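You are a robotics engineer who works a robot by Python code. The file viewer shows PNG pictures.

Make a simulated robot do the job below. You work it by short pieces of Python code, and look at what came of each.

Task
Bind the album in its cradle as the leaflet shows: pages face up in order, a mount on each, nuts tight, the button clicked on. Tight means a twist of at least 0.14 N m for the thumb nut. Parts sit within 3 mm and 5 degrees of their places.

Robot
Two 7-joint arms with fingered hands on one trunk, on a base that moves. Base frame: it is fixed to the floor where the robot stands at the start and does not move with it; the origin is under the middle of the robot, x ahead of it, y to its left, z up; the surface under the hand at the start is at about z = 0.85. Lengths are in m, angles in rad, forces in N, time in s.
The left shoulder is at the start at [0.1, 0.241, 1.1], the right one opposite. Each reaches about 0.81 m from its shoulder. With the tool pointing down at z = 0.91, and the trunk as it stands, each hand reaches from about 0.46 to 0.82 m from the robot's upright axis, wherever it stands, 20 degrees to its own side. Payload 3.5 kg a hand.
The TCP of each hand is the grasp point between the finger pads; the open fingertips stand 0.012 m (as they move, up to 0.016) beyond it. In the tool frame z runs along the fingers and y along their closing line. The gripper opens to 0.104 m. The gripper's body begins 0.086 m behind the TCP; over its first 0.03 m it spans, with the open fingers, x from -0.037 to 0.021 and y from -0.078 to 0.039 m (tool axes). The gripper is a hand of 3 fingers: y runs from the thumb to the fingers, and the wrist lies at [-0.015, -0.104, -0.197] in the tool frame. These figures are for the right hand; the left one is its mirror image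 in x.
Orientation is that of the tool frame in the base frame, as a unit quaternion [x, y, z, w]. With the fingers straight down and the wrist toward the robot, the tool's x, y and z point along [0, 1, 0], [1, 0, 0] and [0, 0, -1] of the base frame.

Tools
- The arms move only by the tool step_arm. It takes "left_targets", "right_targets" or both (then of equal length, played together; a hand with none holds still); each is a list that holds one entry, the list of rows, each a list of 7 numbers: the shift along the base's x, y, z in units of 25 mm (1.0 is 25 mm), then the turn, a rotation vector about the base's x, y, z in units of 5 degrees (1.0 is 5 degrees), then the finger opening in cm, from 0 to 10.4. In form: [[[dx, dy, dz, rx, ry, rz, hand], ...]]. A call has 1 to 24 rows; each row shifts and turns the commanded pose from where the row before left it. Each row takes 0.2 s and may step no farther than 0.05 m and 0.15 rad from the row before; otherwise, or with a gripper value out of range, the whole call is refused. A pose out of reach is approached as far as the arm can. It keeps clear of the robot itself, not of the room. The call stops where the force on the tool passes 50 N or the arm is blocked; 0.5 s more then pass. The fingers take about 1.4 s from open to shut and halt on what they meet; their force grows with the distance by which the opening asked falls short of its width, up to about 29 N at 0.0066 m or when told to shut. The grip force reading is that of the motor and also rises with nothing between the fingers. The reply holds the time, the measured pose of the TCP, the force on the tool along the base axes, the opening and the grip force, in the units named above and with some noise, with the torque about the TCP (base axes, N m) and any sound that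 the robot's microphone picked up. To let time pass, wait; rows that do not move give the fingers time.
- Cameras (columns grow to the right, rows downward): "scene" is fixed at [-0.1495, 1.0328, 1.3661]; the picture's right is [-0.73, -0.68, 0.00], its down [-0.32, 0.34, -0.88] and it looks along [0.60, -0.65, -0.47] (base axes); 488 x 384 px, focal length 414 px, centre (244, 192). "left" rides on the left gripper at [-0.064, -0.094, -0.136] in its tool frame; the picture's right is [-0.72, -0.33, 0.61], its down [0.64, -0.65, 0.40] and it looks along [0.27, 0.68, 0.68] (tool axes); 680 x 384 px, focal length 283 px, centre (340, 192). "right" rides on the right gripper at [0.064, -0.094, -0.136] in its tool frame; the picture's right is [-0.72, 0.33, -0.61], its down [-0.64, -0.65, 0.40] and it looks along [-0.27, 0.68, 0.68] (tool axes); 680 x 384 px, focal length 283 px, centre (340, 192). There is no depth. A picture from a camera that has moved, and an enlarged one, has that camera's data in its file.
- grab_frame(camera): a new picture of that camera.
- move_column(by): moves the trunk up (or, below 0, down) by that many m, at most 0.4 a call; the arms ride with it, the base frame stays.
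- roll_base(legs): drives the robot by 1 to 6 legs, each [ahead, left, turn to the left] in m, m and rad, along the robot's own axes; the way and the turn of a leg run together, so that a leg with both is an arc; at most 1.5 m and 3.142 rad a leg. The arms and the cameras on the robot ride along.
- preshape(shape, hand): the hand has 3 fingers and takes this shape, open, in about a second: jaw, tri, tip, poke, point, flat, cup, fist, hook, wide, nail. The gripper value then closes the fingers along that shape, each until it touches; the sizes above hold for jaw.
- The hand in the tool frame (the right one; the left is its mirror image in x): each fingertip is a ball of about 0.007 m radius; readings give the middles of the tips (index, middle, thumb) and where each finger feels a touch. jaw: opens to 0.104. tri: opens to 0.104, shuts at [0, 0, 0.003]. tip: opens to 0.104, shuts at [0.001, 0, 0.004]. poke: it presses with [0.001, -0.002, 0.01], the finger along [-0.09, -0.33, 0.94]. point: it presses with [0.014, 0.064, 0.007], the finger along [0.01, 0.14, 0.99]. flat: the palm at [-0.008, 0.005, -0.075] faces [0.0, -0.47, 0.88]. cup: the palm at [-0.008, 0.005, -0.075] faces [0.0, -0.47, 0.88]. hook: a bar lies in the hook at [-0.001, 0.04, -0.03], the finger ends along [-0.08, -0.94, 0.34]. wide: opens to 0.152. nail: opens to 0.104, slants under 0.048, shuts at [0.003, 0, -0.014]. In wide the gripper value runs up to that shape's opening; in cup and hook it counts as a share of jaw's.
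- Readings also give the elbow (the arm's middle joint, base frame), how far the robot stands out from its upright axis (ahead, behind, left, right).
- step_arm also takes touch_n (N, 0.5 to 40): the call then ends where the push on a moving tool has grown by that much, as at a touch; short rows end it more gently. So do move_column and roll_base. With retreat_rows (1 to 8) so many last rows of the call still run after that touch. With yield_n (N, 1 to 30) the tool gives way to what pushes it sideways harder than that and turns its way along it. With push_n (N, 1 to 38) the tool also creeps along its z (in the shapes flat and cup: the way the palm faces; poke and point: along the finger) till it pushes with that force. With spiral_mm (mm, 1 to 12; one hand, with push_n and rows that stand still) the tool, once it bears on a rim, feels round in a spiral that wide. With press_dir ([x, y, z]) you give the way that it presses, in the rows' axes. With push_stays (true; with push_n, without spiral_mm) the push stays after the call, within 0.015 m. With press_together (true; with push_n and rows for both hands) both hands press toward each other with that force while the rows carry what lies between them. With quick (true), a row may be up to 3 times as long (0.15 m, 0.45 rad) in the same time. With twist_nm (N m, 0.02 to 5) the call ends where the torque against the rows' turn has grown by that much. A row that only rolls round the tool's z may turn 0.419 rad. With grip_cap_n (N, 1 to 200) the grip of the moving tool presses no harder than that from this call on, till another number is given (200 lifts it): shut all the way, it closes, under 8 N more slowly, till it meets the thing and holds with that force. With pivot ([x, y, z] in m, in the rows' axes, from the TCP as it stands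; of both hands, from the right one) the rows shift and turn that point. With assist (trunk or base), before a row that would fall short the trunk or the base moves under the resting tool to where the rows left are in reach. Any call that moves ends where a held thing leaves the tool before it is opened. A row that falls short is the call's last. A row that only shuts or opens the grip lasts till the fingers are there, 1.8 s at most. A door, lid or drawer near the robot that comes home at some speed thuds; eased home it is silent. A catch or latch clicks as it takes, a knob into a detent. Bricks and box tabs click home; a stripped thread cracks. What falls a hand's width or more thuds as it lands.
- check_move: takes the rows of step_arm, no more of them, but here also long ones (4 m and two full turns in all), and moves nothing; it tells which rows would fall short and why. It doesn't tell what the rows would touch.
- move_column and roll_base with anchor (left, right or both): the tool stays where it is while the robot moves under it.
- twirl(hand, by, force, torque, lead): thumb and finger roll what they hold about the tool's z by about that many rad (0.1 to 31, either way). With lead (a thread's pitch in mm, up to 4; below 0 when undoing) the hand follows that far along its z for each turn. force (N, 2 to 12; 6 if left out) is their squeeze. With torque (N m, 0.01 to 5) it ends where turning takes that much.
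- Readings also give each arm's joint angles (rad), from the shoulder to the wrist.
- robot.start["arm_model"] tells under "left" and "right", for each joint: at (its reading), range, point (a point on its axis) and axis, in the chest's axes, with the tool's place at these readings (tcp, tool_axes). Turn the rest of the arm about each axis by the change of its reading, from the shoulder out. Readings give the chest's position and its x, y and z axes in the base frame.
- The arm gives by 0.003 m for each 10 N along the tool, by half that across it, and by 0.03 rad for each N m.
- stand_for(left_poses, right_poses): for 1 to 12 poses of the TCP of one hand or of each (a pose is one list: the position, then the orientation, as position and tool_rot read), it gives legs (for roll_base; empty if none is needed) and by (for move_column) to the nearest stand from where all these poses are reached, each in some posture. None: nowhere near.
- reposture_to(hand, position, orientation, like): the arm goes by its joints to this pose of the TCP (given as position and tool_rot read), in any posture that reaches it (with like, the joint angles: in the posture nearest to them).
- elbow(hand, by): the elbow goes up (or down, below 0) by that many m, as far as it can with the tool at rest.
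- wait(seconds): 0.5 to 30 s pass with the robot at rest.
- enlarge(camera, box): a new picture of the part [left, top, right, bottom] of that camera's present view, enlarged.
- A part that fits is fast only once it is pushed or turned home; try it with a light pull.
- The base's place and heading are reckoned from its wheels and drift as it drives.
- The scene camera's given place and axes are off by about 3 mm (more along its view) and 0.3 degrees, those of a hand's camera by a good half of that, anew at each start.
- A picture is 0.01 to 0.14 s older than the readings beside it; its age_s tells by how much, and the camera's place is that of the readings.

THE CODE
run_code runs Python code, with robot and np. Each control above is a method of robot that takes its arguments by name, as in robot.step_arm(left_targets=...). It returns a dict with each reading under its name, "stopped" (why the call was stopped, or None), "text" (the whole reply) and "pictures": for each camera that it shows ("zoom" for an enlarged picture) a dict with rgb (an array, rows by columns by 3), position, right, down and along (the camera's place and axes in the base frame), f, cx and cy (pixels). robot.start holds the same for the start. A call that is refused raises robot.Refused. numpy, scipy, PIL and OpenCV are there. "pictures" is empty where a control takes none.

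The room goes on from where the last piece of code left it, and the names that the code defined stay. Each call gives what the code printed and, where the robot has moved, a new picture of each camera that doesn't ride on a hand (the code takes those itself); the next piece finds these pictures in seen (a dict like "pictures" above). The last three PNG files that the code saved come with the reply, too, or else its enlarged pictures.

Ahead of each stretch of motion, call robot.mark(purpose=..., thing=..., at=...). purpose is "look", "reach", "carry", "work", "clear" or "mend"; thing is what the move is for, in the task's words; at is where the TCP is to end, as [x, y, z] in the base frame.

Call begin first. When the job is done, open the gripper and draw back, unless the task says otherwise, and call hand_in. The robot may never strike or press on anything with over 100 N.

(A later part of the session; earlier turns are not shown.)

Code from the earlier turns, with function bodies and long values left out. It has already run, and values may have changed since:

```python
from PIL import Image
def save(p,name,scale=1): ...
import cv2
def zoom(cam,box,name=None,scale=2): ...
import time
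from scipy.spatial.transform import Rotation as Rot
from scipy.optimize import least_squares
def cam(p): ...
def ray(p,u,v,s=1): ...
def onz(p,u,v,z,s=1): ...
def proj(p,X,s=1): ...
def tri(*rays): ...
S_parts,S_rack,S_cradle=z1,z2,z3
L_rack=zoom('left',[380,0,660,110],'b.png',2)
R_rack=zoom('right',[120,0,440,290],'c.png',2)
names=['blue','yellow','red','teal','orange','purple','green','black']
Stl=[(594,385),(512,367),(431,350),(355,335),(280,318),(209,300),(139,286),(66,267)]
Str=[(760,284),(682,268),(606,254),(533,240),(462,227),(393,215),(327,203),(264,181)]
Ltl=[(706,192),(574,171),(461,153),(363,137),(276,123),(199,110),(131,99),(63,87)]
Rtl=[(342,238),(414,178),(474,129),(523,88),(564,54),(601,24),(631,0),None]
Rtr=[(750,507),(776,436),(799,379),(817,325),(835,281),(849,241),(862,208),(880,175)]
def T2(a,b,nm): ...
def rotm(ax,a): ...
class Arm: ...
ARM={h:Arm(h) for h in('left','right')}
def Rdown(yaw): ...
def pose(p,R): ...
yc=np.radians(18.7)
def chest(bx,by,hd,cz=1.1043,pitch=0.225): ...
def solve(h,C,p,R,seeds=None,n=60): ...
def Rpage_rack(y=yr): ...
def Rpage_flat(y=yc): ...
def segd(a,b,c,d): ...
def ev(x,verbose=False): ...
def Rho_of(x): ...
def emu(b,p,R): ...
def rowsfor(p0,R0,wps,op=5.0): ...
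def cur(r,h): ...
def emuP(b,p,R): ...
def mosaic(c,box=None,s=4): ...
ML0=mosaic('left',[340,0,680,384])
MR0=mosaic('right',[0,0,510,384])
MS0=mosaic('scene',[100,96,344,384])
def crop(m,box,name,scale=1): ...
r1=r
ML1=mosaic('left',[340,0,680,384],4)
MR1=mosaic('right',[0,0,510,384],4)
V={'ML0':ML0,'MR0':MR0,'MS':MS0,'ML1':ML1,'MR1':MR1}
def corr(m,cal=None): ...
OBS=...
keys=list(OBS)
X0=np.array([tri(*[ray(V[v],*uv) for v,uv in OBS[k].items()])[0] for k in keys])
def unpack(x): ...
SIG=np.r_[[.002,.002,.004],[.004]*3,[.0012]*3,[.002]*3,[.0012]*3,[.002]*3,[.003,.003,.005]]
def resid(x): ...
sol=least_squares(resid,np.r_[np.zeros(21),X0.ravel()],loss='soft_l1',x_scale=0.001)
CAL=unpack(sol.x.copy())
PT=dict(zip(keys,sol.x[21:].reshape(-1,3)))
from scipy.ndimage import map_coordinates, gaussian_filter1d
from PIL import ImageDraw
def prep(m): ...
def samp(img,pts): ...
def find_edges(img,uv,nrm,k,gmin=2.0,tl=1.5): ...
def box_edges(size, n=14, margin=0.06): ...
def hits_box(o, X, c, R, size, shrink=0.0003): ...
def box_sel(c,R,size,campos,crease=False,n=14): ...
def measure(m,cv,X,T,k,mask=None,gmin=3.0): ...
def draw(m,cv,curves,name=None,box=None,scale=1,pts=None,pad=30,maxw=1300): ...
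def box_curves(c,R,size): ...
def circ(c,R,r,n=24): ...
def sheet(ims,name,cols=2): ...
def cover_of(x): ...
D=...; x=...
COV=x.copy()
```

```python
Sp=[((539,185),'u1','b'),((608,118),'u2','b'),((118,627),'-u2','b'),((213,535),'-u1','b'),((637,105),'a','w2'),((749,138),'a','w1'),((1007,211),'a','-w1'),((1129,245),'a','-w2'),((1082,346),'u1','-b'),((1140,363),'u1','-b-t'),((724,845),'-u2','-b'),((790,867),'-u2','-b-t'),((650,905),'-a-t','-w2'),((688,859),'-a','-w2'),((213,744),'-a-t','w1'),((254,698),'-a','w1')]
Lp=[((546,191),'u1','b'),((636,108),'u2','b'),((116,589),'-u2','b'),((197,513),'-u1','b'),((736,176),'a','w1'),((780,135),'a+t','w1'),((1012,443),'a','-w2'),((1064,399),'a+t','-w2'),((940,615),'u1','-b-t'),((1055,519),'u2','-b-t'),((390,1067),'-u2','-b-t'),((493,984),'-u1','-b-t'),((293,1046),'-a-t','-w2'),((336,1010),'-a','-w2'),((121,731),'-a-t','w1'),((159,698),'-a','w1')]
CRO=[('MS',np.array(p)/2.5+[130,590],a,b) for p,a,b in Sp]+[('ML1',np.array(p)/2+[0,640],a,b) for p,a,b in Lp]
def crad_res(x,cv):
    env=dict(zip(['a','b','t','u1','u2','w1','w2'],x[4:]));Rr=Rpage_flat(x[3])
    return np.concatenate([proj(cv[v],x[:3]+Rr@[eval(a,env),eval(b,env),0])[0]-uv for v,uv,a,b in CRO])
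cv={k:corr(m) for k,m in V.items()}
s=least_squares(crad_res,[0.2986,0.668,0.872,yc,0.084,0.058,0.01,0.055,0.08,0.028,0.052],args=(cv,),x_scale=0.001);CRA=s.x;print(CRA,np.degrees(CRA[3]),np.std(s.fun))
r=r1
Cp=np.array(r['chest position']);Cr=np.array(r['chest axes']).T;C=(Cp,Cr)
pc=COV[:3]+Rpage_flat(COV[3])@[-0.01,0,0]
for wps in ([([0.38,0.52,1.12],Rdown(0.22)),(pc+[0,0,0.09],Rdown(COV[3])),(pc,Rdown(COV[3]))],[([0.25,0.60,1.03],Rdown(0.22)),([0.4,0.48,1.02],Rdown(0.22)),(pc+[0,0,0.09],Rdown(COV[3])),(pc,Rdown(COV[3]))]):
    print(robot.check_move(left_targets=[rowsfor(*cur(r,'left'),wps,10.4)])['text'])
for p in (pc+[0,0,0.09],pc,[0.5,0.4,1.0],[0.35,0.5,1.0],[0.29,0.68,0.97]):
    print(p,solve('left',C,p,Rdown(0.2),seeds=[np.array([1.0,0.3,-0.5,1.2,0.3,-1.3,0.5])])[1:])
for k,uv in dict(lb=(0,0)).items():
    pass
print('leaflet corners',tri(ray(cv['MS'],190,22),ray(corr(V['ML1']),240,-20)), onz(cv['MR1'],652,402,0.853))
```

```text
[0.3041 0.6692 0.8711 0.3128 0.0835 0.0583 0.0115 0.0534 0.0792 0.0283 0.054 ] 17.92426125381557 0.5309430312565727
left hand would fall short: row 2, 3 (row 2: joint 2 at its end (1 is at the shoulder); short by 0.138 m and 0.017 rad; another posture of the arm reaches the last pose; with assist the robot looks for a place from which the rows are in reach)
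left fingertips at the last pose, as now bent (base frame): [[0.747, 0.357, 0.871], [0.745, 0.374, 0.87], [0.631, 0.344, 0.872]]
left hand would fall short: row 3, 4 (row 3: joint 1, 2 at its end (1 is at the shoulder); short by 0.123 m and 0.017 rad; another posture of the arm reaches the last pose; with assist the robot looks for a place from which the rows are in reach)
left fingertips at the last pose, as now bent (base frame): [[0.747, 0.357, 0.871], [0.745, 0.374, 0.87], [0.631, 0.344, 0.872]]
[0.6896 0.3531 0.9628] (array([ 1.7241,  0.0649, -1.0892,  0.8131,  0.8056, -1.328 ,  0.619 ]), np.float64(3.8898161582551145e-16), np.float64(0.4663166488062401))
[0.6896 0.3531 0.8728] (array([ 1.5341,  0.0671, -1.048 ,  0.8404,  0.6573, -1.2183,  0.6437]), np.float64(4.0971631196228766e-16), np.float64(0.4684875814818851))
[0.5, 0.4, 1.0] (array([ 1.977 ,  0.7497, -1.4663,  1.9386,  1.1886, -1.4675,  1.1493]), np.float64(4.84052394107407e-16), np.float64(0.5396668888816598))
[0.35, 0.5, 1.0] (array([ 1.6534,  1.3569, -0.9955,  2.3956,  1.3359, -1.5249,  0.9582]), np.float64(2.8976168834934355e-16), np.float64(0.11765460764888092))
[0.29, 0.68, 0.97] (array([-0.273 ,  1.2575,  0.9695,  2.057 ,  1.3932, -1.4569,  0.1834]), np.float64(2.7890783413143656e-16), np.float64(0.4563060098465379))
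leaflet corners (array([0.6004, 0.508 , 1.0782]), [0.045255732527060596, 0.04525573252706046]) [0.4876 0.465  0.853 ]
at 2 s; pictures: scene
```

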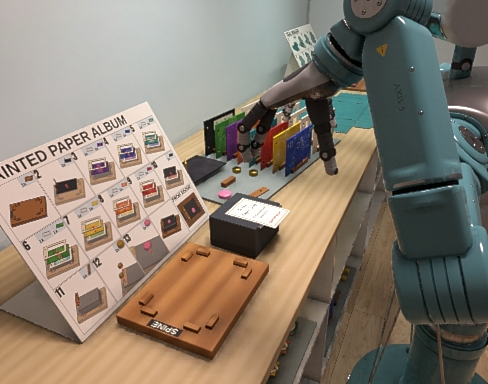

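```python
from scipy.spatial.transform import Slerp
def rv(Ra,Rb): return Rot.from_matrix(Rb@Ra.T).as_rotvec()
def dense(p0,R0,wps,blend=0.35):
    P=[np.array(p0,float)]+[np.array(w[0],float) for w in wps];Rs=[R0]+[w[1] for w in wps];n=len(P)
    sl=Slerp(np.arange(n),Rot.from_matrix(np.array(Rs)));P=np.array(P)
    def lin(t): return np.array([np.interp(t,np.arange(n),P[:,i]) for i in range(3)]).T,sl(np.clip(t,0,n-1))
    t=np.linspace(0,n-1,100*(n-1)+1);X,Q=lin(t);Q=Q.as_matrix()
    for k in range(1,n-1):
        b=wps[k-1][2] if len(wps[k-1])>2 else blend
        if np.isscalar(b): b=(b,b)
        if b[0]<=0: continue
        idx=np.where((t>=k-b[0])&(t<=k+b[1]))[0];s=((t[idx]-(k-b[0]))/(b[0]+b[1]))[:,None]
        (A,B),QQ=lin(np.array([k-b[0],k+b[1]]));X[idx]=(1-s)**2*A+2*s*(1-s)*P[k]+s**2*B
        ra=rv(Rs[k],QQ[0].as_matrix());rb=rv(Rs[k],QQ[1].as_matrix())
        Q[idx]=Rot.from_rotvec((1-s)**2*ra+s**2*rb).as_matrix()@Rs[k]
    return t,X,Q
def timing(t,X,Q,v,w,acc=0.55,v0=0.25,v1=0.2):
    dl=np.linalg.norm(np.diff(X,axis=0),axis=1);da=np.linalg.norm(Rot.from_matrix(Q[1:]@Q[:-1].transpose(0,2,1)).as_rotvec(),axis=1)
    vv=np.array([v[min(int(a),len(v)-1)] for a in t[:-1]]) if not np.isscalar(v) else np.full(len(dl),v)
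    ds=np.maximum(np.maximum(dl/0.045,da/0.14),1e-9);lim=np.minimum(1,ds/np.maximum(np.maximum(dl/vv,da/w),1e-9))
    sp=lim.copy();sp[0]=min(sp[0],v0);sp[-1]=min(sp[-1],v1)
    for i in range(1,len(sp)): sp[i]=min(sp[i],np.sqrt(sp[i-1]**2+2*acc*0.6*ds[i]))
    for i in range(len(sp)-2,-1,-1): sp[i]=min(sp[i],np.sqrt(sp[i+1]**2+2*acc*0.5*ds[i]))
    return np.r_[0,np.cumsum(ds/sp)]
OPEN={'left':10.4,'right':10.4}
def plan(h,wps,v=0.042,w=0.135,n=None,op=None,start=None,delay=0):
    p0,R0=start if start is not None else cur(LAST,h)
    t,X,Q=dense(p0,R0,wps);T=timing(t,X,Q,v,w);N=max(n or 0,int(np.ceil(T[-1]-1e-6)),1)
    ts=np.linspace(0,T[-1],N+1);ti=np.interp(ts,T,np.arange(len(T)))
    Xs=np.array([np.interp(ti,np.arange(len(T)),X[:,i]) for i in range(3)]).T;Qs=Slerp(np.arange(len(T)),Rot.from_matrix(Q))(ti).as_matrix()
    tp=np.interp(ti,np.arange(len(T)),t);rows=[]
    for i in range(N):
        o=OPEN[h]
        if op is not None:
            if np.isscalar(op): o=op
            else:
                for tt,oo in op:
                    if tp[i+1]>=tt-1e-9: o=oo
        rows.append(list(map(float,np.r_[(Xs[i+1]-Xs[i])/0.025,np.degrees(rv(Qs[i],Qs[i+1]))/5,o])))
    return [[0,0,0,0,0,0,OPEN[h]]]*delay+rows
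LOG=[]
def upd(r):
    global LAST
    if 'left_position' in r: LAST=r;LOG.append({k:v for k,v in r.items() if k!='pictures'})
    return r
def brief(r,hs=('left','right')):
    s=f"t={r['time']} stopped={r['stopped']}"
    known=('time','left_','right_','trunk','robot x','stands','chest')
    extra=[l for l in r['text'].split('\n') if not l.startswith(known)]
    for h in hs:
        s+=f"\n {h} p={r[h+'_position']} F={r[h+'_contact_force']} M={r[h+'_moment']} op={r[h+'_opening']} gf={r[h+'_finger_force']} q={np.round(r[h+'_joint angles'],2).tolist()}"
        for k in r:
            if k.startswith(h) and k[len(h)+1:] not in('position','tool_rot','contact_force','moment','opening','finger_force','shape','fingertips','joint angles','elbow'): s+=f"\n   {k}={r[k]}"
    print(s,'\n' if extra else '','\n'.join(extra))
def run(left=None,right=None,quiet=False,**kw):
    d={h:[list(x) for x in rw] for h,rw in(('left',left),('right',right)) if rw}
    N=max(len(x) for x in d.values())
    for h in d: d[h]+=[[0,0,0,0,0,0,d[h][-1][6]]]*(N-len(d[h]))
    k=int(np.ceil(N/24));cuts=[0]+[min(N,24*(i+1)) for i in range(k)]
    for a,b in zip(cuts[:-1],cuts[1:]):
        r=upd(robot.step_arm(**{h+'_targets':[d[h][a:b]] for h in d},**kw))
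        for h in d: OPEN[h]=d[h][b-1][6]
        if r['stopped']: break
    if not quiet or r['stopped']: brief(r,tuple(d))
    return r
def chk(left=None,right=None):
    d={h:rw for h,rw in(('left',left),('right',right)) if rw};N=max(len(x) for x in d.values())
    d={h:list(d[h])+[[0,0,0,0,0,0,d[h][-1][6]]]*(N-len(d[h])) for h in d}
    if N>24:
        def merge(a,b):
            R=Rot.from_rotvec(np.radians(np.array(b[3:6])*5))*Rot.from_rotvec(np.radians(np.array(a[3:6])*5))
            return list(map(float,np.r_[np.array(a[:3])+b[:3],np.degrees(R.as_rotvec())/5,b[6]]))
        d={h:[merge(x[i],x[i+1]) if i+1<N else x[i] for i in range(0,N,2)] for h,x in d.items()}
    t=robot.check_move(**{h+'_targets':[d[h]] for h in d})['text'];t='\n'.join(l for l in t.split('\n') if 'fingertips at' not in l)
    return N,t
LAST=r1
# rack fit: pages + mounts
def rack_boxes(x):
    Rr=Rpage_rack(x[3]);B={}
    for i,nm in enumerate(names):
        c=x[:3]-Rr[:,2]*0.04*i;sz=np.array([x[4],x[5],x[6]])
        if nm=='black': sz=np.array([0.1657,0.1147,0.004]);c=c+[0,0,(0.1147-x[5])/2]+Rr[:,0]*x[10]
        B[nm]=(c,Rr,sz)
    for i in range(7): B['m%d'%i]=(x[:3]+Rr[:,0]*x[7]-Rr[:,2]*(x[8]+x[9]*i),Rr,np.array([x[4],x[5],x[6]]))
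    return B
x=np.r_[(PT['bluetl']+PT['bluetr'])/2+[0.0008,0,-0.055],COV[3],0.16,0.11,0.003,0.19,0.007,0.044,0]
for k in(8,5,3,2):
    D=[];B=rack_boxes(x)
    for v in('ML0','MR0','MS','MR1'):
        for nm,(c,Rr,sz) in B.items():
            P,T=box_sel(c,Rr,sz,cv[v]['position'],n=8);X=c+(P*sz)@Rr.T
            vis=np.ones(len(X),bool)
            for n2,b2 in B.items():
                if n2!=nm: vis&=~hits_box(cv[v]['position'],X,b2[0],b2[1],b2[2]+[0.003,0.003,0.001])
            vis&=~((P[:,1]<-0.4)&(np.abs(P[:,0])<0.35))
            uv,nr,ok=measure(V[v],cv[v],X,T@Rr.T,k);ok&=vis
            if ok.sum(): D.append((v,nm,P[ok],uv[ok],nr[ok]))
    def f(x):
        B=rack_boxes(x);return np.concatenate([((proj(cv[v],B[nm][0]+(P*B[nm][2])@B[nm][1].T)-uv)*nr).sum(1) for v,nm,P,uv,nr in D])
    s=least_squares(f,x,loss='cauchy',f_scale=0.7,x_scale=0.001);x=s.x;print(x,np.degrees(x[3]),np.median(np.abs(s.fun)),len(s.fun))
RACK=x.copy();B=rack_boxes(RACK)
draw(MR0,cv['MR0'],sum([box_curves(*b)[:1] for b in B.values()],[]),'a.png',box=[500,0,1600,1100],scale=1)
draw(MS0,cv['MS'],sum([box_curves(*b)[:1] for b in B.values()],[]),'b.png',box=[400,0,976,340],scale=2.3)
# leaflet plane
nl=np.cross(PT['P3']-PT['P2'],PT['P1']-PT['P2']);nl/=np.linalg.norm(nl);o,d=ray(cv['MS'],190,22);print('leaflet top right',o+d*((PT['P2']-o)@nl)/(d@nl))
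qa=np.array(LAST['left_joint angles'])
for tgt in([0.53,0.36,1.04],[0.62,0.35,1.0]):
  for seed in ([1.0,0.3,-0.5,1.2,0.3,-1.3,0.5],):
    qb,e=ARM['left'].ik(Cr.T@(np.array(tgt)-Cp),Cr.T@Rdown(COV[3]),seed,qref=np.array([1.0,0.5,-0.6,1.5,0.6,-1.5,0.8]));print(tgt,qb,e)
    for a in np.linspace(0,1,7):
        p,Rr,pts,_=ARM['left'].fk(qa+(qb-qa)*a,True);print('  ',Cp+Cr@p,(Cr@Rr)[:,2],'wrist',Cp+Cr@pts[5],'elbow',Cp+Cr@pts[3])
```

```text
[ 0.4955  0.1061  0.9121  0.17    0.1629  0.1106  0.0024  0.1933  0.0058  0.0441 -0.0001] 9.73762724947815 1.1547246486121823 893
[ 0.4954  0.1062  0.9122  0.1691  0.163   0.1106  0.0024  0.1934  0.0055  0.0443 -0.0002] 9.691021637024706 0.8284217647001242 905
[ 0.4954  0.1063  0.9122  0.1694  0.1633  0.1108  0.0021  0.1936  0.0055  0.0443 -0.0001] 9.708230670941116 0.631422111494177 845
[ 0.4954  0.1063  0.9122  0.1694  0.1633  0.1109  0.0021  0.1937  0.0056  0.0443 -0.0002] 9.705499676448401 0.5084998054740734 764
leaflet top right [0.629  0.5115 1.115 ]
[0.53, 0.36, 1.04] [ 1.6686  0.4382 -0.9296  1.7534  0.935  -1.8407  0.9247] 3.5620915417174085e-16
   [0.163  0.6068 1.1388] [-0.001  -0.0009 -1.    ] wrist [0.0582 0.5961 1.3362] elbow [-0.0709  0.652   1.0942]
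   [0.174  0.6473 1.0885] [ 0.0623 -0.2326 -0.9706] wrist [0.0619 0.6591 1.2817] elbow [-0.0746  0.6438  1.0378]
   [0.2229 0.655  1.0249] [ 0.1049 -0.4498 -0.887 ] wrist [0.1057 0.7022 1.2095] elbow [-0.0375  0.6358  0.9784]
   [0.3111 0.616  0.9807] [ 0.0647 -0.5858 -0.8079] wrist [0.2    0.6971 1.1571] elbow [0.0374 0.6251 0.941 ]
   [0.4093 0.5342 0.9767] [-0.0372 -0.5782 -0.815 ] wrist [0.3147 0.6281 1.1563] elbow [0.1325 0.6075 0.9449]
   [0.4839 0.4356 1.0031] [-0.0938 -0.3815 -0.9196] wrist [0.398  0.5028 1.1985] elbow [0.2215 0.5794 0.9952]
   [0.53 0.36 1.04] [ 0. -0. -1.] wrist [0.4245 0.3573 1.2372] elbow [0.2806 0.5397 1.0811]
[0.62, 0.35, 1.0] [ 1.5928  0.2085 -0.8694  1.329   0.6904 -1.664   0.6918] 3.291512188859631e-16
   [0.163  0.6068 1.1388] [-0.001  -0.0009 -1.    ] wrist [0.0582 0.5961 1.3362] elbow [-0.0709  0.652   1.0942]
   [0.171  0.6711 1.0853] [ 0.1215 -0.27   -0.9552] wrist [0.0494 0.6844 1.2726] elbow [-0.0804  0.6393  1.0288]
   [0.2226 0.697  0.9979] [ 0.2013 -0.5158 -0.8327] wrist [0.0911 0.7475 1.1717] elbow [-0.0417  0.6245  0.9582]
   [0.3305 0.658  0.924 ] [ 0.1524 -0.6806 -0.7166] wrist [0.2067 0.7487 1.0869] elbow [0.0419 0.6049 0.9122]
   [0.4581 0.5586 0.9046] [-0.0029 -0.6912 -0.7226] wrist [0.3597 0.6687 1.0726] elbow [0.1489 0.5758 0.9137]
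   [0.5572 0.4388 0.9361] [-0.1118 -0.468  -0.8766] wrist [0.4761 0.5198 1.1282] elbow [0.2476 0.5339 0.9672]
   [0.62 0.35 1.  ] [ 0. -0. -1.] wrist [0.5145 0.3473 1.1972] elbow [0.3107 0.479  1.0577]
at 2 s; pictures: a.png, b.png
```

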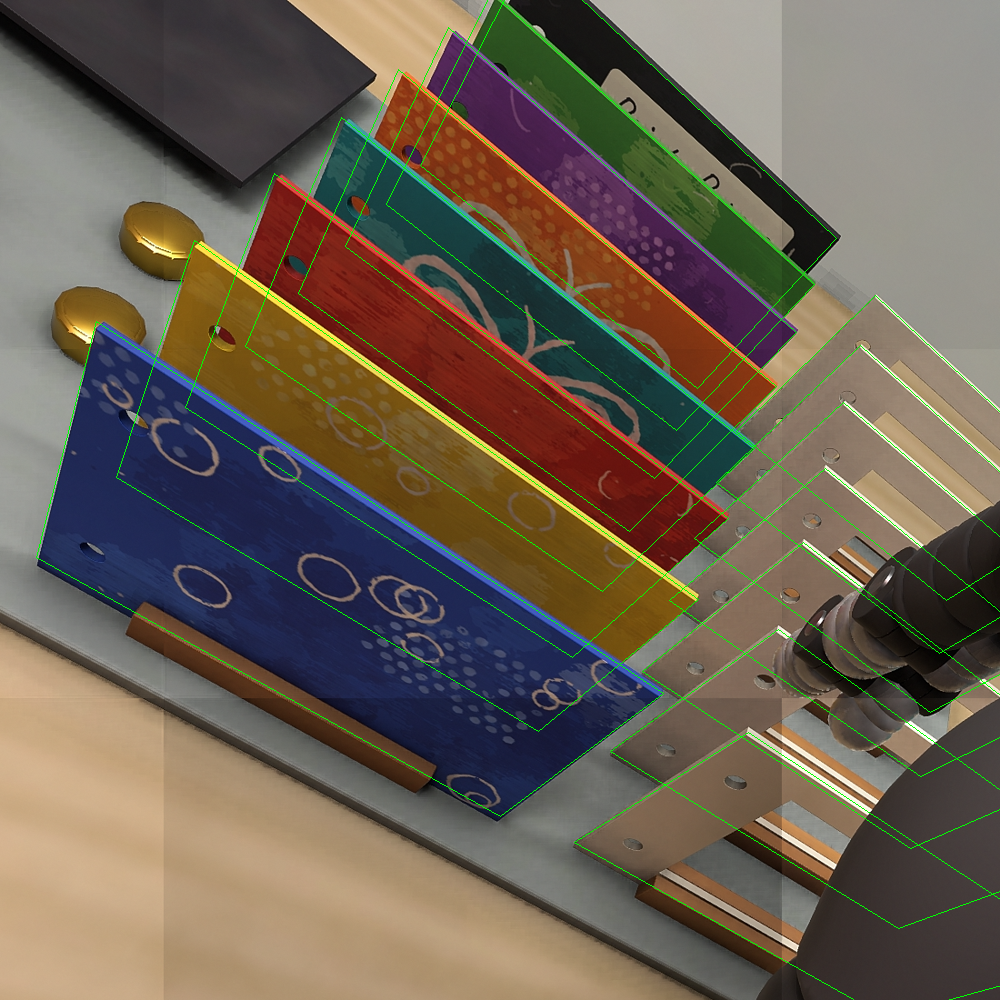

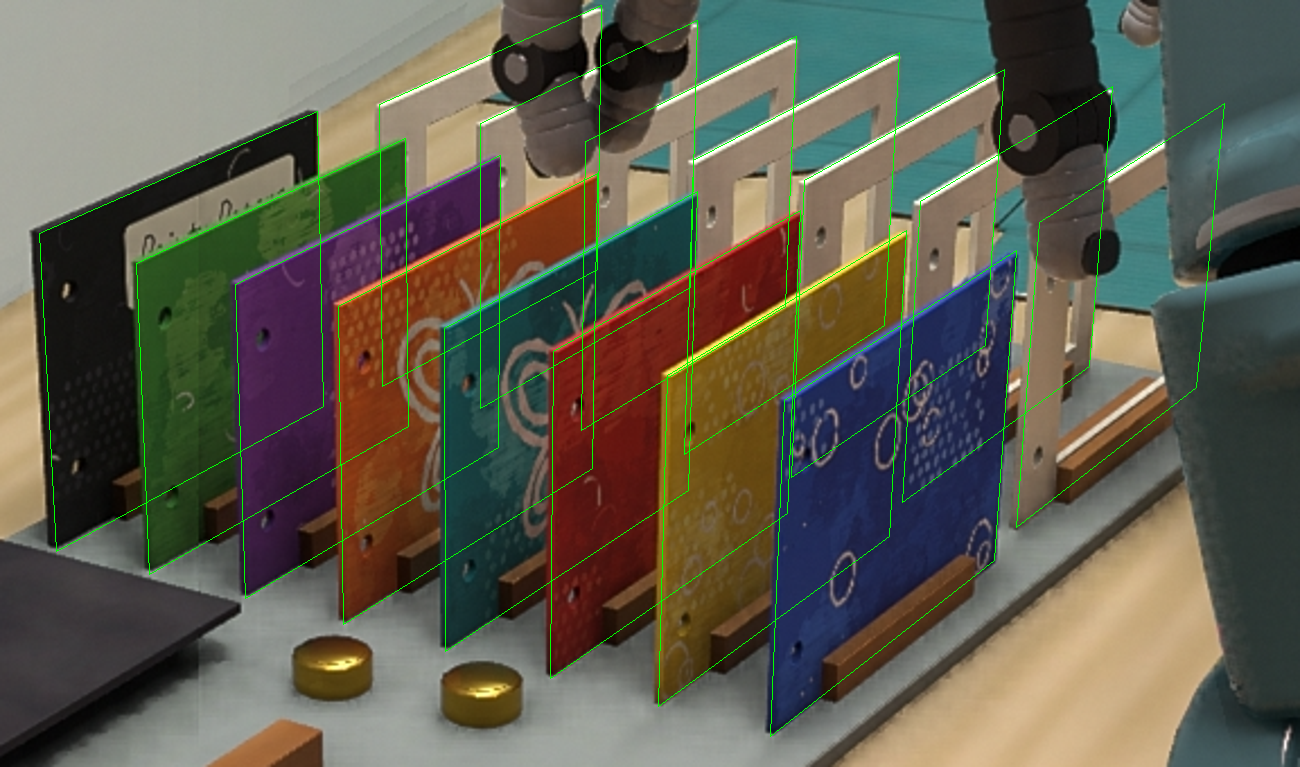

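```python
Rcv=Rdown(COV[3])
def tilt(R,ax,a): return rotm(ax,a)@R
cands={}
for tl in(0.3,0.5,0.7):
    cands[tl]=[([0.24,0.64,1.06],tilt(Rdown(0.24),[1,0,0],-tl*0.7)),([0.40,0.53,1.02],tilt(Rdown(0.2),[1,0,0],-tl)),([0.55,0.38,1.02],tilt(Rcv,[1,0,0],-tl*0.3)),(pc+[-0.01,0,0.08],Rcv),(pc,Rcv)]
    print(tl,chk(left=plan('left',cands[tl])))
```

```text
0.3 (20, 'left hand would fall short: row 15, 16, 17, 18 (row 15: joint 2 at its end (1 is at the shoulder); short by 0.038 m and 0.035 rad; another posture of the arm reaches the last pose; with assist the robot looks for a place from which the rows are in reach)')
0.5 (20, 'left hand would fall short: row 15, 16, 17, 18 (row 15: joint 2 at its end (1 is at the shoulder); short by 0.034 m and 0.035 rad; another posture of the arm reaches the last pose; with assist the robot looks for a place from which the rows are in reach)')
0.7 (21, 'left hand would fall short: row 16, 17, 18, 19 (row 16: joint 1, 2 at its end (1 is at the shoulder); short by 0.029 m and 0.052 rad; another posture of the arm reaches the last pose; with assist the robot looks for a place from which the rows are in reach)')
at 2 s; pictures: scene
```

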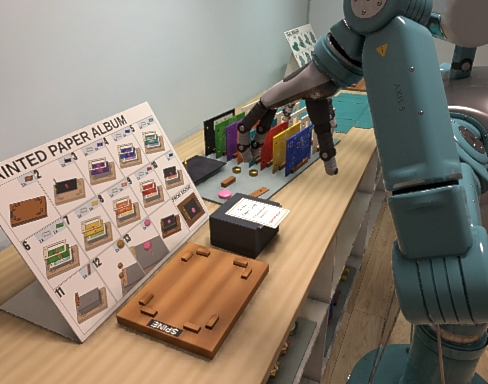

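```python
B=rack_boxes(RACK);RR=Rpage_rack(RACK[3]);RRt=Rdown(RACK[3])
gR=np.array([0.05,0.0555-0.005,0])
pg=B['purple'][0]+RR@gR
rows=plan('right',[(pg+[0,0,0.05],RRt)],op=2.6)
print(pg,chk(right=rows))
robot.mark(purpose='reach',thing='purple page',at=list(map(float,pg+[0,0,0.05])))
r=run(right=rows)
robot.mark(purpose='reach',thing='back cover',at=list(map(float,pc)))
r=upd(robot.preshape(shape='wide',hand='left'));brief(r,['left']);print(r['left_fingertips'])
OPEN['left']=round(r['left_opening']*100,1)
MR2=mosaic('right',[0,0,510,384],4)
cv2_=corr(MR2)
draw(MR2,cv2_,sum([box_curves(*b)[:1] for b in B.values()],[]),'a.png',box=[0,0,2040,1536],scale=0.65)
print(r['right_fingertips'])
```

```text
[0.7009 0.0907 0.9627] (11, 'every row is in reach')
t=4.3 stopped=None
 right p=[0.6998, 0.0921, 1.0121] F=[-0.3, -0.3, -0.6] M=[-0.03, -0.02, -0.01] op=0.0256 gf=0.1 q=[1.99, 0.55, -1.51, 1.34, 1.2, -1.35, 0.89]
   right joints allow a turn about the tool's z of=[1.222, -1.396] 
 right joints allow a turn about the tool's z of: [1.222, -1.396]
t=5.2 stopped=None
 left p=[0.1639, 0.6065, 1.1385] F=[0.2, 0.1, -0.5] M=[-0.01, -0.01, -0.01] op=0.1499 gf=0.1 q=[-0.69, 1.4, 2.09, 2.14, 1.87, -2.01, 0.46]  
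[[-0.0061, 0.0816, -0.0129], [0.0113, 0.0802, -0.011], [-0.0011, -0.0829, -0.0145]]
[[0.0057, 0.0202, 0.0045], [-0.0111, 0.0203, 0.0046], [0.0, -0.0212, 0.0029]]
at 5 s; pictures: scene, a.png
```

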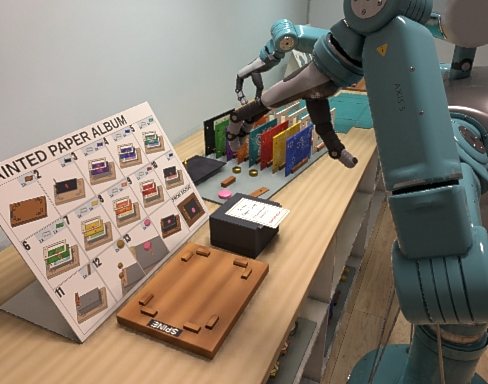

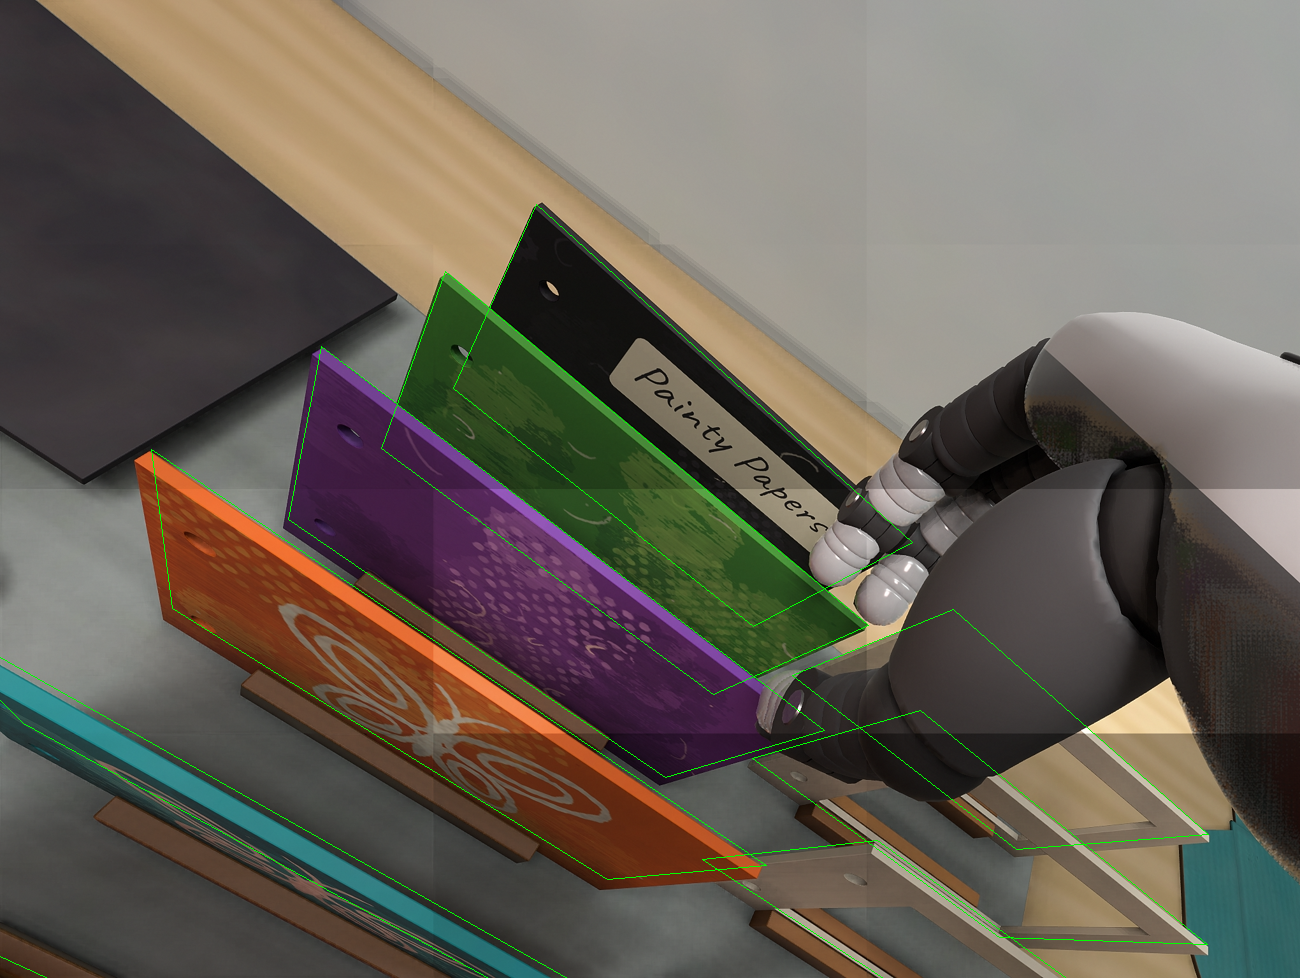

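```python
tgt=[0.56,0.345,1.03]
qb,e=ARM['left'].ik(Cr.T@(np.array(tgt)-Cp),Cr.T@Rcv,[1.0,0.3,-0.5,1.2,0.3,-1.3,0.5],qref=np.array([1.0,0.5,-0.6,1.5,0.6,-1.5,0.8]));print(qb,e)
r=upd(robot.reposture_to(hand='left',position=tgt,orientation=pose(tgt,Rcv)[3:],like=list(map(float,qb))));brief(r);print(r['chest position'],r['left_elbow'])
ML2=mosaic('left',[170,0,680,384],4)
cvl=corr(ML2)
draw(ML2,cvl,box_curves(*cover_of(COV)),'a.png',box=[0,0,2040,1536],scale=0.65)
```

```text
[ 1.646   0.339  -0.923   1.6213  0.8447 -1.805   0.8679] 3.4631527914088614e-16
t=10.5 stopped=None
 left p=[0.5607, 0.347, 1.0308] F=[0.3, 0.8, 0.0] M=[0.01, 0.02, 0.0] op=0.1519 gf=0.0 q=[1.63, 0.32, -0.9, 1.62, 0.82, -1.82, 0.85]
 right p=[0.7002, 0.0912, 1.0129] F=[0.3, -0.6, -1.0] M=[0.01, -0.02, -0.03] op=0.0256 gf=0.1 q=[1.98, 0.55, -1.51, 1.34, 1.2, -1.35, 0.89]  
[0.073, 0.13, 1.1053] [0.2973, 0.5084, 1.0702]
at 11 s; pictures: scene, a.png
```

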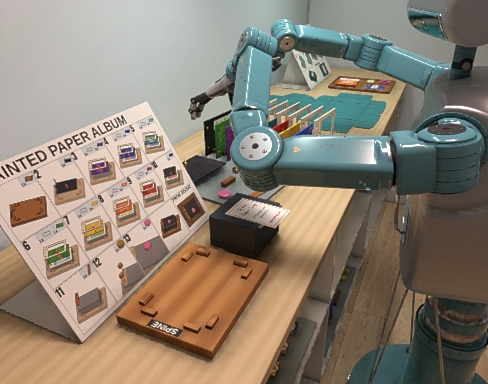

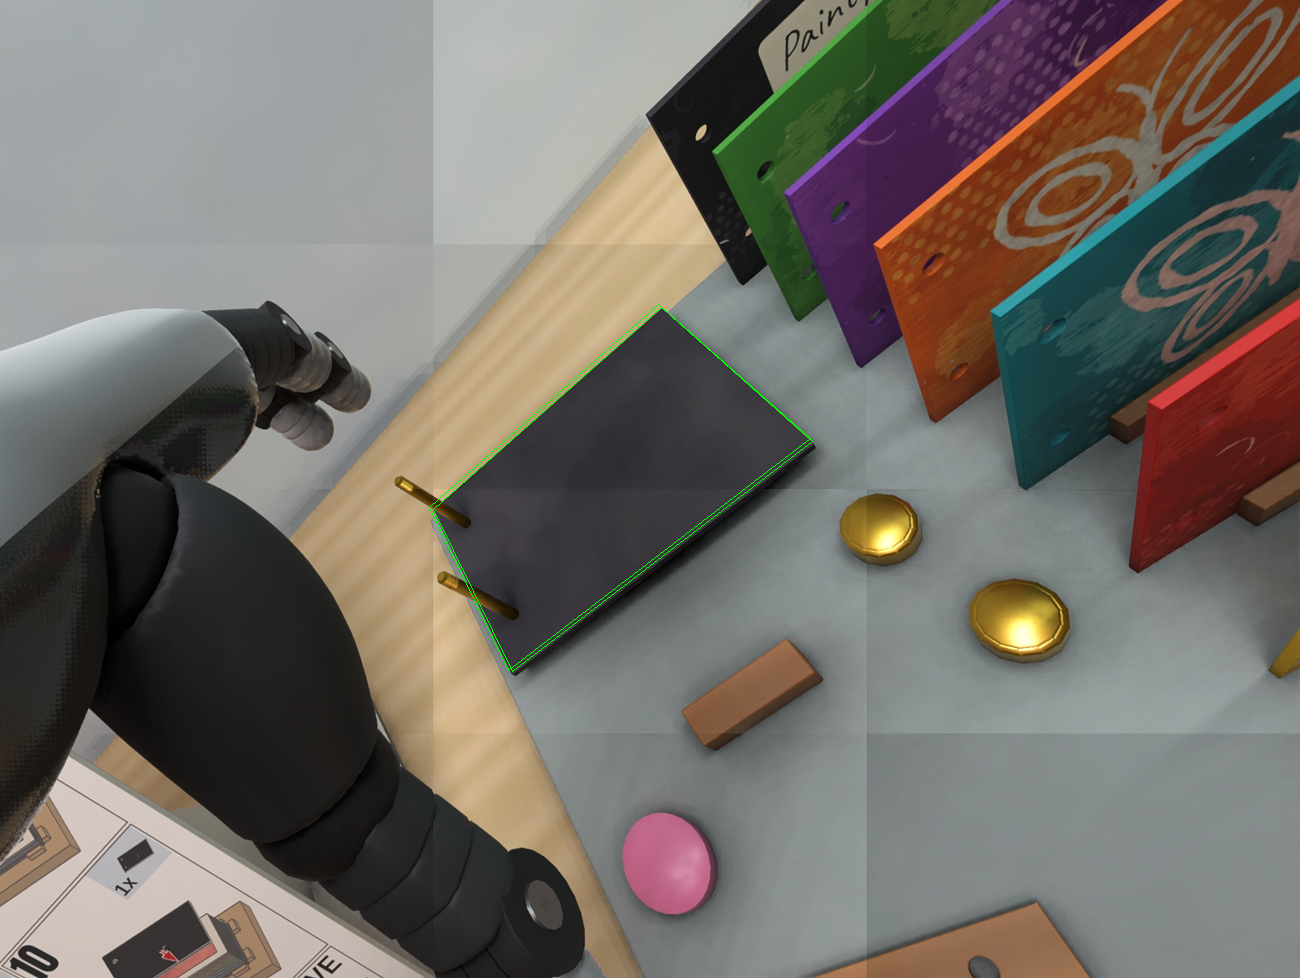

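```python
V['ML2']=ML2;V['MR2']=MR2;ML2['stand']=MR2['stand']=1
EV=['ML0','MR0','MS','ML1','MR1','ML2','MR2']
pk=[k for k in keys if k in('A','B','C','D','h1','h2','lb','P1','P2','P3','tipn','tipf','sp1','sp2')]
OBS['h2']['ML2']=(984/0.637,967/0.637) if False else None
del OBS['h2']['ML2']
# parameter blocks
def mkpar():
    return dict(cal=np.r_[CAL['scene'],CAL['left'],CAL['right'],CAL['base']],pv=np.zeros(6*len(EV)),cov=COV.copy(),rack=RACK.copy(),ind=np.zeros(15*3),cra=CRA.copy(),pts=np.array([PT[k] for k in pk]).ravel())
par=mkpar();par['rack'][6]=0.003
def flat(par): return np.concatenate(list(par.values()))
def unflat(x):
    o={};i=0
    for k,v in par.items(): o[k]=x[i:i+len(v)];i+=len(v)
    return o
def views(p):
    cal=unpack(p['cal']);out={}
    for j,v in enumerate(EV):
        c=dict(cal);nm=V[v]['name'];c[nm]=cal[nm]+p['pv'][6*j:6*j+6];out[v]=corr(V[v],c)
    return out
def boxes(p):
    Bx=rack_boxes(p['rack'])
    for j,nm in enumerate(list(Bx)):
        c,Rr,sz=Bx[nm];d=p['ind'][3*j:3*j+3]
        if nm=='black': sz=p['cov'][4:7]
        R2=Rr@rotm([1,0,0],d[2]/0.1);Bx[nm]=(c+Rr[:,0]*d[0]+Rr[:,2]*d[1],R2,sz)
    Bx['cover']=cover_of(p['cov']);return Bx
def handmask(m,extra=None):
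    # own hand, from the joint-free outline in the camera's picture
    H,W=m['rgb'].shape[:2];s=m['f']/282.8;mk=Image.new('L',(W,H),0);d=ImageDraw.Draw(mk)
    poly=[(0,175),(165,130),(250,112),(345,120),(352,200),(315,215),(390,300),(425,330),(425,384),(350,384),(285,325),(205,290),(150,384),(0,384)]
    if m['name']=='right': poly=[(680-x,y) for x,y in poly]
    d.polygon([((x-340)*s+m['cx'],(y-192)*s+m['cy']) for x,y in poly],fill=1)
    return np.array(mk)>0
MK={v:(handmask(V[v]) if V[v]['name']!='scene' else None) for v in EV}
mk=MK['MR2'];mk[700:1300,1150:]=True
def collect(p,k):
    cvs=views(p);Bx=boxes(p);D=[]
    for v in EV:
        for nm,(c,Rr,sz) in Bx.items():
            P,T=box_sel(c,Rr,sz,cvs[v]['position'],n=8);X=c+(P*sz)@Rr.T;vis=np.ones(len(X),bool)
            for n2,b2 in Bx.items():
                if n2!=nm: vis&=~hits_box(cvs[v]['position'],X,b2[0],b2[1],b2[2]+[0.004,0.004,0.002])
            if nm!='cover': vis&=~((P[:,1]<-0.4)&(np.abs(P[:,0])<0.35))
            else:
                vis&=P[:,2]>0
                if v=='MS': vis&=P[:,0]>0
            uv,nr,ok=measure(V[v],cvs[v],X,T@Rr.T,k*(1.8 if v in('ML2','MR2') and k>2 else 1),MK[v]);ok&=vis
            if ok.sum(): D.append((v,nm,P[ok],uv[ok],nr[ok]))
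    return D
PVS=np.tile([0.0003]*3+[0.001]*3,len(EV))
def resall(x,D):
    p=unflat(x);cvs=views(p);Bx=boxes(p)
    out=[((proj(cvs[v],Bx[nm][0]+(P*Bx[nm][2])@Bx[nm][1].T)-uv)*nr).sum(1)/1.0 for v,nm,P,uv,nr in D]
    pts=p['pts'].reshape(-1,3)
    out+=[(proj(cvs[v],P)[0]-uv)/0.7 for k,P in zip(pk,pts) for v,uv in OBS[k].items()]
    out.append(crad_res(p['cra'],cvs)/0.7)
    return np.concatenate(out)
def prior(x):
    p=unflat(x);return np.r_[p['cal']/SIG,p['pv']/PVS,p['ind']/0.0006,(p['rack'][6]-0.003)/0.0003,(p['cov'][6]-0.004)/0.0003]
def irls(x,res,pri,iters=4,c=1.0,eps=1e-5):
    for it in range(iters):
        r0=res(x);p0=pri(x);J=np.empty((len(r0)+len(p0),len(x)))
        for i in range(len(x)):
            y=x.copy();y[i]+=eps;J[:,i]=(np.r_[res(y),pri(y)]-np.r_[r0,p0])/eps
        dx=np.zeros(len(x))
        for k in range(6):
            rr=r0+J[:len(r0)]@dx;w=np.r_[1/(1+(rr/c)**2),np.ones(len(p0))]
            Hs=J.T@(J*w[:,None])+1e-3*np.eye(len(x));dx=-np.linalg.solve(Hs,J.T@(w*np.r_[r0,p0]))
        x=x+dx
    return x,res(x),np.linalg.inv(Hs)
x=flat(par);t0=time.time()
for k in(6,4,3,2):
    D=collect(unflat(x),k);x,rr,cov=irls(x,lambda y:resall(y,D),prior,iters=1);print(k,len(rr),np.median(np.abs(rr)),time.time()-t0)
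p=unflat(x);sd=unflat(np.sqrt(np.diag(cov)))
print('cal',p['cal']*1000,'\nsd',sd['cal']*1000);print('pv',np.round(p['pv'].reshape(-1,6)*1000,2));print('cov',p['cov'],sd['cov']);print('rack',p['rack']);print('cra',p['cra']);print(np.round(p['ind'].reshape(-1,3)*1000,2).T)
cvs=views(p);Bx=boxes(p)
draw(ML2,cvs['ML2'],sum([box_curves(*b)[:1] for b in Bx.values()],[]),'a.png',box=[500,0,2040,1150],scale=0.85)
draw(MR2,cvs['MR2'],sum([box_curves(*b)[:1] for b in Bx.values()],[]),'b.png',box=[0,250,1700,1536],scale=0.8)
```

```text
6 1105 0.31012450599894215 4.027033805847168
4 1087 0.2462625550942637 7.625078439712524
3 1076 0.2299848069708339 11.309454202651978
2 1059 0.21695345823948037 14.624438285827637
cal [-1.8592 -0.939   0.434   0.6962  0.5548  7.1868  0.3262  0.771   2.5625 -1.5467  0.1097  4.5615  1.3515  1.0689 -2.3232  0.9634 -3.3432 -1.2749
 -0.9715 -0.2523 -0.9305] 
sd [1.1204 1.0417 1.3611 1.1468 1.2425 1.2071 0.8351 0.8213 0.8105 0.8738 0.8538 0.8738 0.8239 0.822  0.8305 0.8995 0.9174 0.8619 0.4255 0.5437 0.882 ]
pv [[ 0.19  0.08 -0.13  0.67  1.47  1.66]
 [-0.16 -0.11  0.25  1.02 -0.6  -0.59]
 [-0.04 -0.02  0.    0.04  0.03  0.45]
 [-0.08  0.08 -0.15  0.46 -0.1  -0.39]
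 [-0.3   0.26  0.42  0.41 -0.84 -1.51]
 [-0.1  -0.12  0.44 -1.52 -1.34 -0.12]
 [ 0.54 -0.08 -0.81 -1.18  0.6   1.78]]
cov [0.686  0.3433 0.874  0.1636 0.164  0.1138 0.004 ] [0.001  0.0009 0.0009 0.0017 0.0002 0.0005 0.0003]
rack [ 0.4918  0.1076  0.9137  0.1648  0.1608  0.1107  0.0028  0.1909  0.006   0.044  -0.0003]
cra [0.3025 0.669  0.8724 0.3112 0.0833 0.0581 0.0116 0.0533 0.0791 0.0282 0.0539]
[[ 0.07  0.03  0.07  0.13  0.08 -0.04 -0.34  0.    0.07  0.01 -0.03 -0.07  0.12  0.14 -0.24]
 [ 0.13 -0.03 -0.06 -0.21 -0.35 -0.05  0.35  0.23  0.08  0.03 -0.04 -0.02 -0.24  0.06  0.12]
 [-0.5  -0.32 -0.24  0.03  0.38  0.01  0.28 -0.04 -0.43 -0.27 -0.15 -0.   -0.36 -0.17  0.03]]
at 11 s; pictures: a.png, b.png
```

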